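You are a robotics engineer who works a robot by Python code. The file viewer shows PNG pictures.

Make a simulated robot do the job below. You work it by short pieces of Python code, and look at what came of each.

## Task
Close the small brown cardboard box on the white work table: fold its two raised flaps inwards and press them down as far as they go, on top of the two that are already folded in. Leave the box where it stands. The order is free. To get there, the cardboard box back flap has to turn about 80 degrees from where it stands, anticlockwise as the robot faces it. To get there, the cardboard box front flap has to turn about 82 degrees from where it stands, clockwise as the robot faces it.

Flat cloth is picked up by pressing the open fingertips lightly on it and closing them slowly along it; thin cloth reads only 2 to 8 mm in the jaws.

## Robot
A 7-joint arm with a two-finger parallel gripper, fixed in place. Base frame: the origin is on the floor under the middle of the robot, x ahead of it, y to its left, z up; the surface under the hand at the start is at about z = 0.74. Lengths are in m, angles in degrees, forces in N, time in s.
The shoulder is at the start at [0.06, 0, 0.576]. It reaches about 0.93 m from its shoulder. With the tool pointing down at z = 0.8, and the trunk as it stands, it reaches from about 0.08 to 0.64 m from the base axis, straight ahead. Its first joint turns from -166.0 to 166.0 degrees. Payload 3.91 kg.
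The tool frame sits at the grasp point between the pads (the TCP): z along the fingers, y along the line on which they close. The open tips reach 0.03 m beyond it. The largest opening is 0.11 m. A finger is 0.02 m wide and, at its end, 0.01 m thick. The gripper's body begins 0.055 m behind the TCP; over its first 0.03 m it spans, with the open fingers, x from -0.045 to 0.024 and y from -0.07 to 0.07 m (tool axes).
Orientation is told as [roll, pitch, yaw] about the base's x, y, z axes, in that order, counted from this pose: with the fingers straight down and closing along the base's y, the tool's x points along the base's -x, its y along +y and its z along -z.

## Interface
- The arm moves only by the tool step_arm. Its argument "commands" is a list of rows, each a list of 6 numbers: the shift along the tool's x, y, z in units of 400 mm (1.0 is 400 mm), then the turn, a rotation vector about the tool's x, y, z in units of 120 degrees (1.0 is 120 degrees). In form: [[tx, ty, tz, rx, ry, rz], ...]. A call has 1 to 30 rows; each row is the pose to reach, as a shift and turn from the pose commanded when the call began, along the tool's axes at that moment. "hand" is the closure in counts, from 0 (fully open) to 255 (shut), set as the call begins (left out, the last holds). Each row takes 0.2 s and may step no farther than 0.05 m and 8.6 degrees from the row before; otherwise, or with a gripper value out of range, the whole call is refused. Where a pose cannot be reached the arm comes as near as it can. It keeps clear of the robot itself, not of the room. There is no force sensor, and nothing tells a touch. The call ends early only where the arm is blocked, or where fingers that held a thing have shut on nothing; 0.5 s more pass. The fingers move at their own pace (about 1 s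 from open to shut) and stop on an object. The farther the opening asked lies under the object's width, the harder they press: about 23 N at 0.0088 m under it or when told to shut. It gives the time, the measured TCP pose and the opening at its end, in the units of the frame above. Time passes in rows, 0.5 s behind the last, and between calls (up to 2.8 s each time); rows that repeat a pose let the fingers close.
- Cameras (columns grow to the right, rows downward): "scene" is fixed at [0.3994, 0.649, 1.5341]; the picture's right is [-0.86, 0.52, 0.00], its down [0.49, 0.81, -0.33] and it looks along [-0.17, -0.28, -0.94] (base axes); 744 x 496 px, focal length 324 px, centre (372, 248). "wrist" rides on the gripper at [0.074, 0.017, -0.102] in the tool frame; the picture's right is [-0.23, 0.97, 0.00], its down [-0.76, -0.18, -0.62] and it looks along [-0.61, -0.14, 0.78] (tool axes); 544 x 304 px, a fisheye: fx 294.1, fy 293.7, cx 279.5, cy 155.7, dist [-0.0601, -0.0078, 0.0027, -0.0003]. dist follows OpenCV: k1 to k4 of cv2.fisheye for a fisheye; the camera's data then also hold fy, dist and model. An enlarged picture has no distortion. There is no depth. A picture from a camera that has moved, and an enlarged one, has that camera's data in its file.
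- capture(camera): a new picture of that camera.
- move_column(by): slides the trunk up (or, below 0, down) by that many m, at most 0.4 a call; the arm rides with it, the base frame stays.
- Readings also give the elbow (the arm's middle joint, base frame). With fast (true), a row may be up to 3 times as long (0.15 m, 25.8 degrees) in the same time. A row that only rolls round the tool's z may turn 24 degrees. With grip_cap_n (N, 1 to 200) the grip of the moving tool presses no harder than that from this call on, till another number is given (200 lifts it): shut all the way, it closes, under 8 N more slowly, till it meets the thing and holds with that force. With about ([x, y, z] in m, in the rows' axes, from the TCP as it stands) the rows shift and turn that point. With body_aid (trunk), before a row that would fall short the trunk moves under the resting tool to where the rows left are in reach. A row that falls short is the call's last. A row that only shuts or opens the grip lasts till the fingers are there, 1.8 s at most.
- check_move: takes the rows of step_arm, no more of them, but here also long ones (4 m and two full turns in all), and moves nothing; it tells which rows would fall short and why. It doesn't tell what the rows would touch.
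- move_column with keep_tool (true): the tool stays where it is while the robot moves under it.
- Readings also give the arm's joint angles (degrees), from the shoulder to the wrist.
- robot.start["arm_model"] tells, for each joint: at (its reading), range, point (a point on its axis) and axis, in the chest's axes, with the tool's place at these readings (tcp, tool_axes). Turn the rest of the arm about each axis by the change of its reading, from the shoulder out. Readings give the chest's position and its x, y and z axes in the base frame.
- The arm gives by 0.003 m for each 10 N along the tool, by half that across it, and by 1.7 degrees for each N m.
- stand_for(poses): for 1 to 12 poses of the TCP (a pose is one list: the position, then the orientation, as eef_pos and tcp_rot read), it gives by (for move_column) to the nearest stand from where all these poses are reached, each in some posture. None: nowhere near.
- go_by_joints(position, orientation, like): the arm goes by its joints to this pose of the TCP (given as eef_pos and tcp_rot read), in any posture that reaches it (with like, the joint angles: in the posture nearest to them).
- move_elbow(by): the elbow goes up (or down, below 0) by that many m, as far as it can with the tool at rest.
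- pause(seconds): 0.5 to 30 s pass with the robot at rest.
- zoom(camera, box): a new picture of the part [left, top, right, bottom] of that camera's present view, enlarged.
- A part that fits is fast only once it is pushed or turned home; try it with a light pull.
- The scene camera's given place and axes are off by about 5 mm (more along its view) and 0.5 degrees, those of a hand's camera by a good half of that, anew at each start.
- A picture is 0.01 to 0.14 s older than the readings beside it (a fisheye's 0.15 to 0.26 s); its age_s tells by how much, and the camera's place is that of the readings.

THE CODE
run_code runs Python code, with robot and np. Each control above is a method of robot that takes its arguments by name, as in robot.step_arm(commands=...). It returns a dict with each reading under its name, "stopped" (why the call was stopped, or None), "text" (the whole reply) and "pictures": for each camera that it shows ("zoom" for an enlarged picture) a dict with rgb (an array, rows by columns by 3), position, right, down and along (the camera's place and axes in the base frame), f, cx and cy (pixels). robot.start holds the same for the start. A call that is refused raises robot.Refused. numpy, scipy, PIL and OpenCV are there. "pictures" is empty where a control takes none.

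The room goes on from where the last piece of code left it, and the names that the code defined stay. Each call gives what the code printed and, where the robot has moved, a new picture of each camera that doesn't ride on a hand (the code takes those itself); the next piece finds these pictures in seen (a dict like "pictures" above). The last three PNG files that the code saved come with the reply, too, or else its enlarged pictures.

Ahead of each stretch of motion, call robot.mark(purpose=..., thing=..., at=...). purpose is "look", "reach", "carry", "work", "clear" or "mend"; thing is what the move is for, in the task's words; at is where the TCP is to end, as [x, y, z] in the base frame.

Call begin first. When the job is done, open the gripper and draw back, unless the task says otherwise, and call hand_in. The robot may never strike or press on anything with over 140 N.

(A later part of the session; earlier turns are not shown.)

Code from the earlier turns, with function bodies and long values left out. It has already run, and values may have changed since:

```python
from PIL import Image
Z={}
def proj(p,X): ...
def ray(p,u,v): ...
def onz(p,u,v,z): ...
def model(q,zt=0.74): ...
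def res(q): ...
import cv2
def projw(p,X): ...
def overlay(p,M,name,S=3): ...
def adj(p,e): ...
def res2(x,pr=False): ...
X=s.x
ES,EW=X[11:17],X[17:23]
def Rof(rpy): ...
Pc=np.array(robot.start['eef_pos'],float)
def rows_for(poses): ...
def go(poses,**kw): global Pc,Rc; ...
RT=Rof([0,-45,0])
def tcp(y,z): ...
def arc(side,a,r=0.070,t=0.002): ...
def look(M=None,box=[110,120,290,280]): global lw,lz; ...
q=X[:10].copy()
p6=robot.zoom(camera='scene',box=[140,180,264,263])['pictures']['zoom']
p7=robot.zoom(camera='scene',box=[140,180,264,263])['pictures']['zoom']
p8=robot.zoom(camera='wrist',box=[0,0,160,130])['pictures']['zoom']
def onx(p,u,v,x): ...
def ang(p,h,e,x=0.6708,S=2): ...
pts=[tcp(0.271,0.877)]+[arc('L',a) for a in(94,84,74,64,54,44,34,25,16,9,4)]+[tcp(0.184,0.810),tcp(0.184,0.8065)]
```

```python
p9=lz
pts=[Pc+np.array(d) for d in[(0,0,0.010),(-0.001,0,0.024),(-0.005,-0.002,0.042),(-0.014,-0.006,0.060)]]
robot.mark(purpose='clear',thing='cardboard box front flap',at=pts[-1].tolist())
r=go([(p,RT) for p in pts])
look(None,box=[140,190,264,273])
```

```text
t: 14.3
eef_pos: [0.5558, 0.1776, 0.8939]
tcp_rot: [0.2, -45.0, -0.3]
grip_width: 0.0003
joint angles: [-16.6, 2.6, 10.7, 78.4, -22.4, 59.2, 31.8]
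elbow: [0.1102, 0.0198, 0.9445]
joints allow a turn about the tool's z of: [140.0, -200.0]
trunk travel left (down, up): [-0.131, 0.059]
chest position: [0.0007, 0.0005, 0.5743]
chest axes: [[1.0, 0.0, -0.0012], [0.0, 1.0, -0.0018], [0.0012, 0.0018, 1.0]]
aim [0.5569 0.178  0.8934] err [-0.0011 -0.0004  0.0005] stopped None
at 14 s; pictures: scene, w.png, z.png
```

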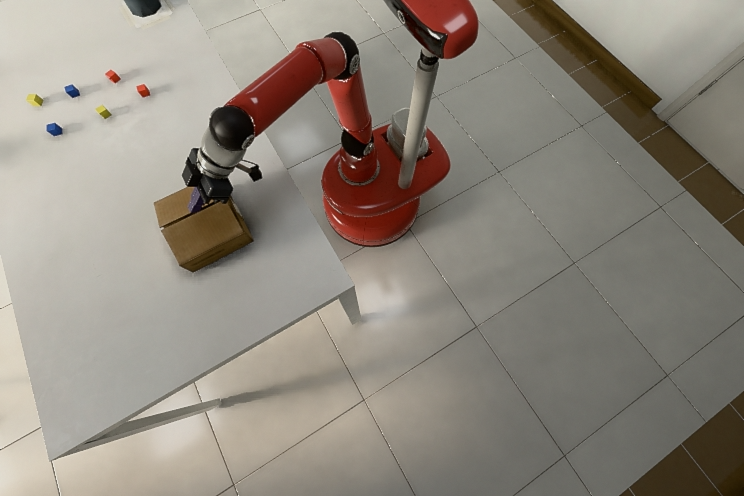

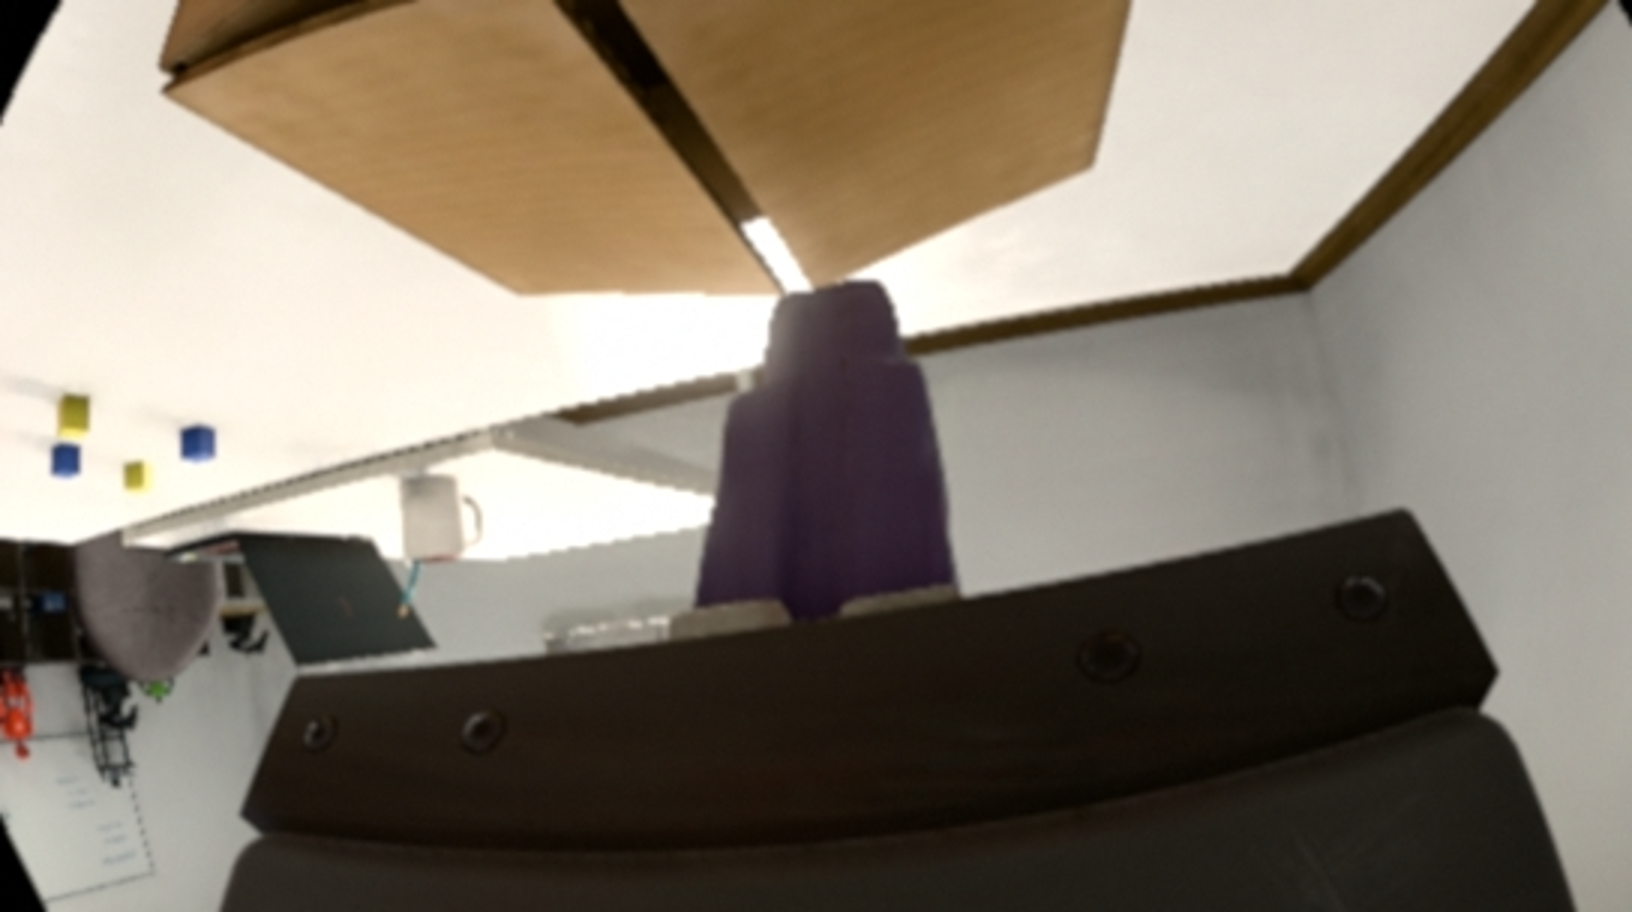

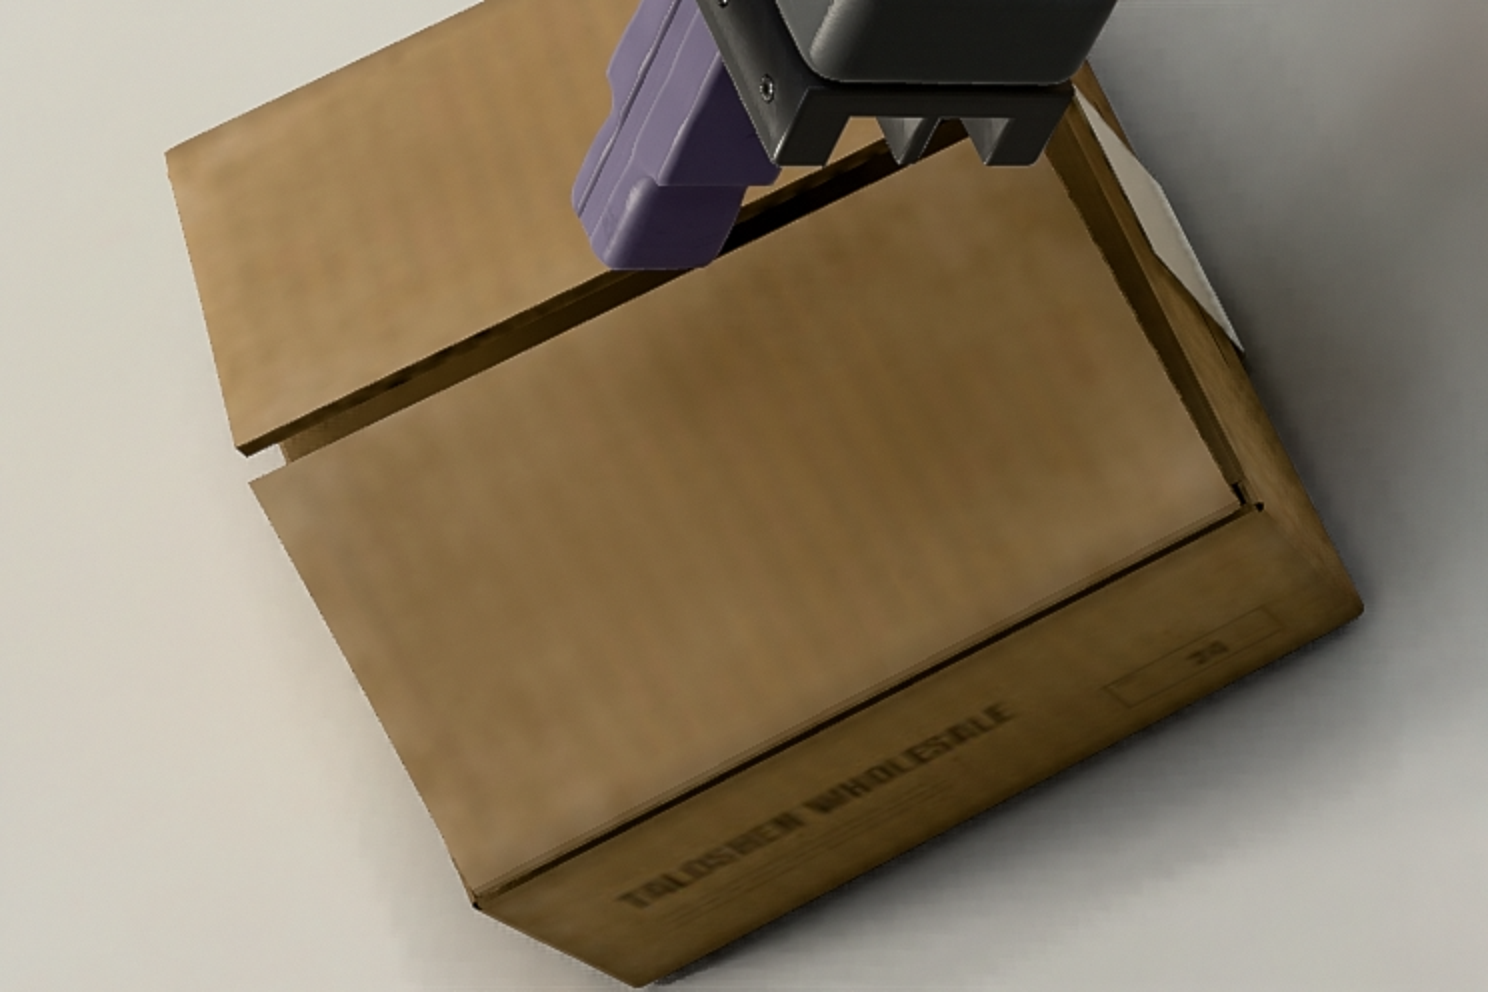

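```python
print('left start'); ang(adj(Z['b'],ES),(456,772),(187,677))
print('left now'); ang(adj(lz,ES),(469,893),(248,483))
print('right now'); ang(adj(lz,ES),(165,154),(236,448))
p10=robot.zoom(camera='wrist',box=[40,0,400,120])['pictures']['zoom']; print(p10['rgb'].shape)
Image.fromarray(cv2.resize(p10['rgb'],None,fx=3,fy=3,interpolation=cv2.INTER_CUBIC)).save('a.png')
```

```text
left start
[0.6708 0.2458 0.8082] [0.6708 0.2562 0.897 ] len 0.0894 ang 83.3
left now
[0.6708 0.2478 0.8131] [0.6708 0.16   0.8354] len 0.0906 ang 165.8
right now
[0.6708 0.0645 0.8122] [0.6708 0.151  0.8344] len 0.0894 ang 14.4
(544, 544, 3)
at 14 s; pictures: a.png
```

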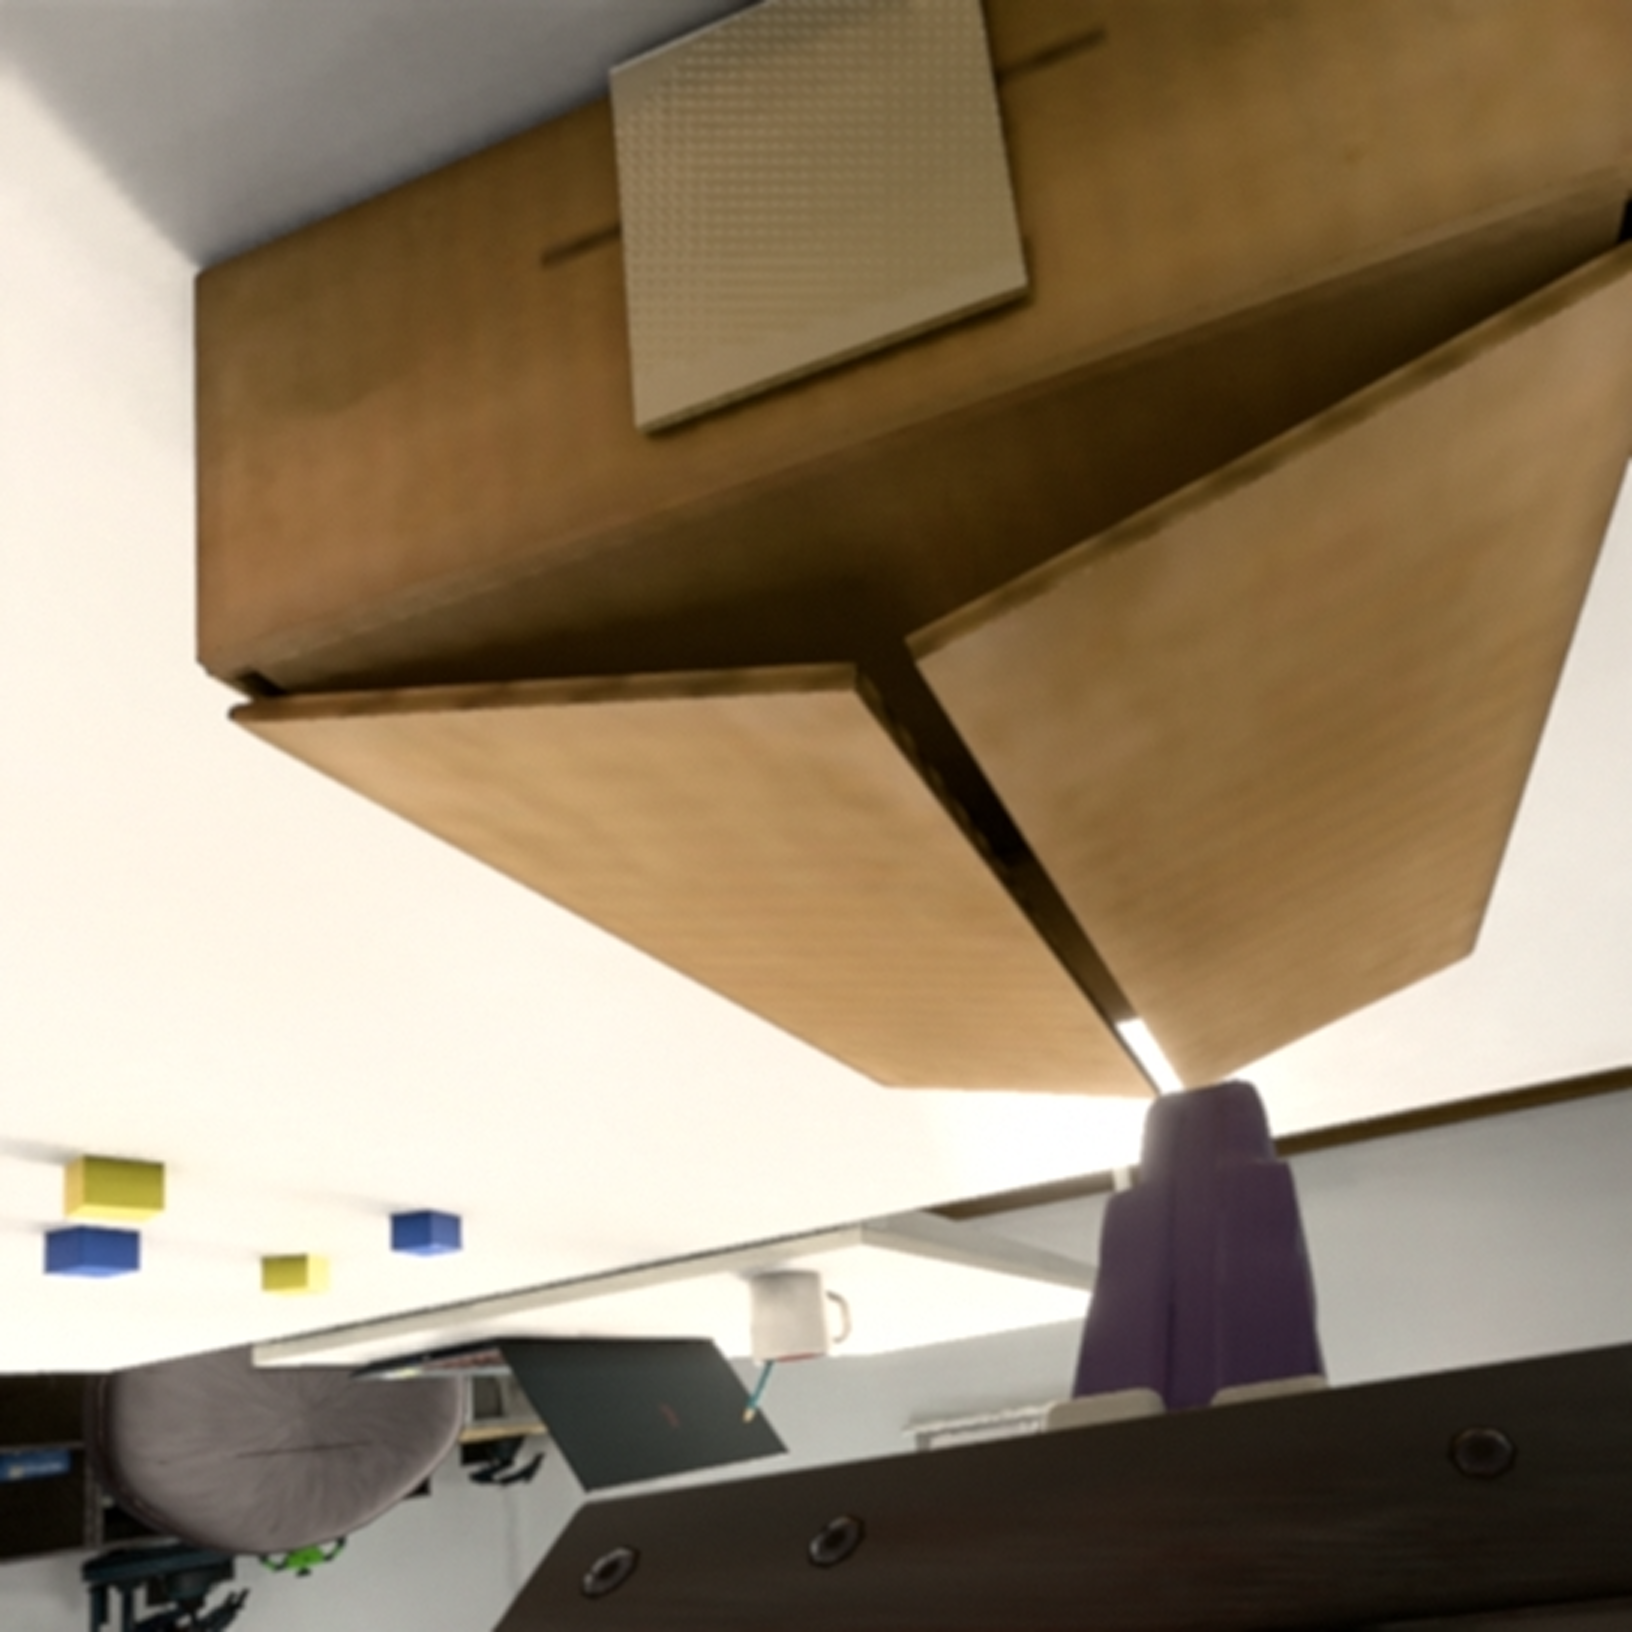

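```python
Pe=np.array([0.475,0.14,0.965]); P0=Pc.copy()
poses=[(P0+(Pe-P0)*u,RT) for u in(.14,.36,.6,.8,.94,1)]
c=robot.check_move(commands=rows_for(poses))['text']; print(c)
if 'every row' in c:
    robot.mark(purpose='clear',thing='cardboard box',at=Pe.tolist())
    r=go(poses,hand=0)
    look(None,box=[140,190,264,273])
```

```text
every row is in reach
t: 16.0
eef_pos: [0.4747, 0.1412, 0.9656]
tcp_rot: [-0.1, -44.8, 0.0]
grip_width: 0.1097
joint angles: [-15.8, -6.8, 9.6, 75.6, -17.8, 70.2, 25.5]
elbow: [0.0503, 0.0026, 0.9529]
joints allow a turn about the tool's z of: [150.0, -200.0]
trunk travel left (down, up): [-0.131, 0.059]
chest position: [0.0004, 0.0004, 0.5743]
chest axes: [[1.0, 0.0, -0.0007], [0.0, 1.0, -0.0016], [0.0007, 0.0016, 1.0]]
aim [0.475 0.14  0.965] err [-0.0003  0.0012  0.0006] stopped None
at 16 s; pictures: scene, w.png, z.png
```

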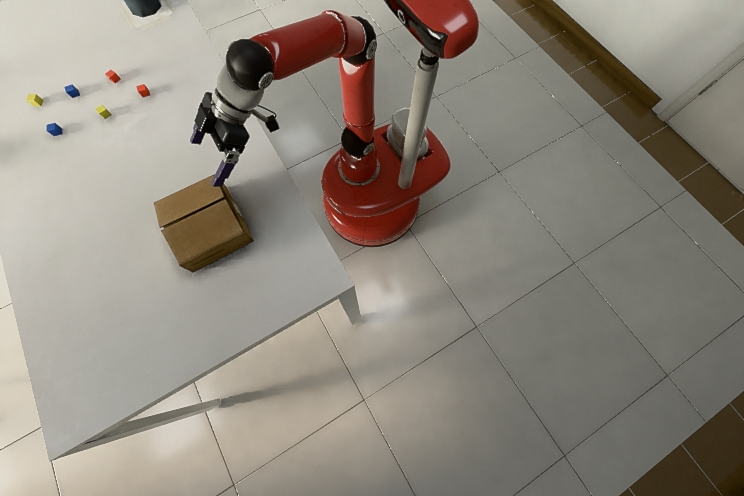

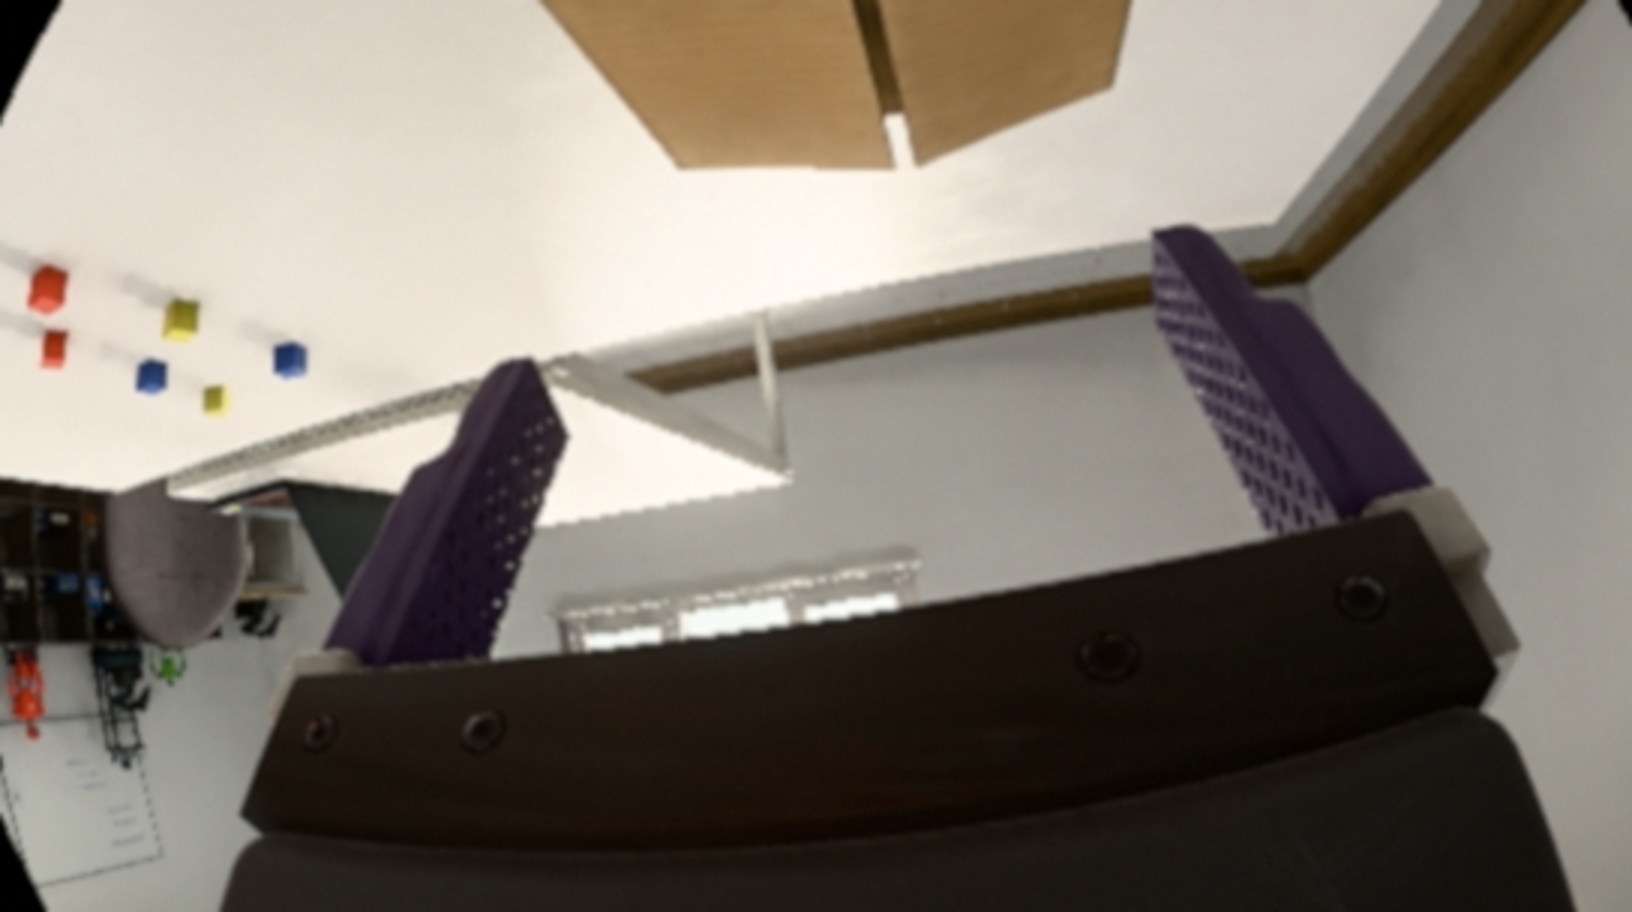

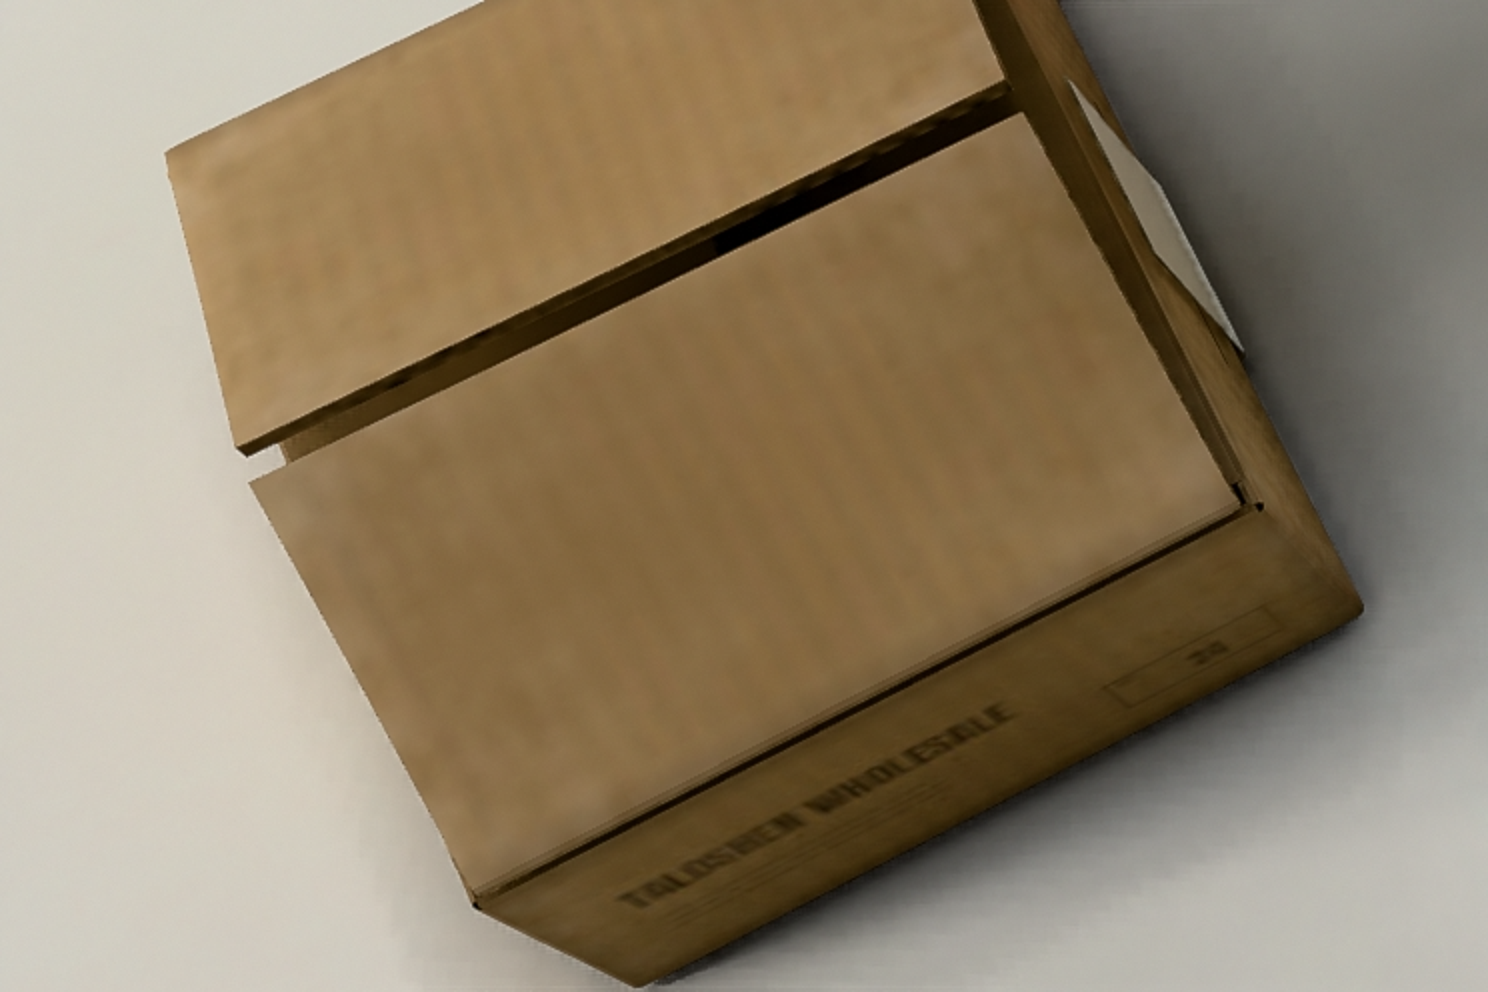

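Request:
hand_in()

```text
Handed in.
```

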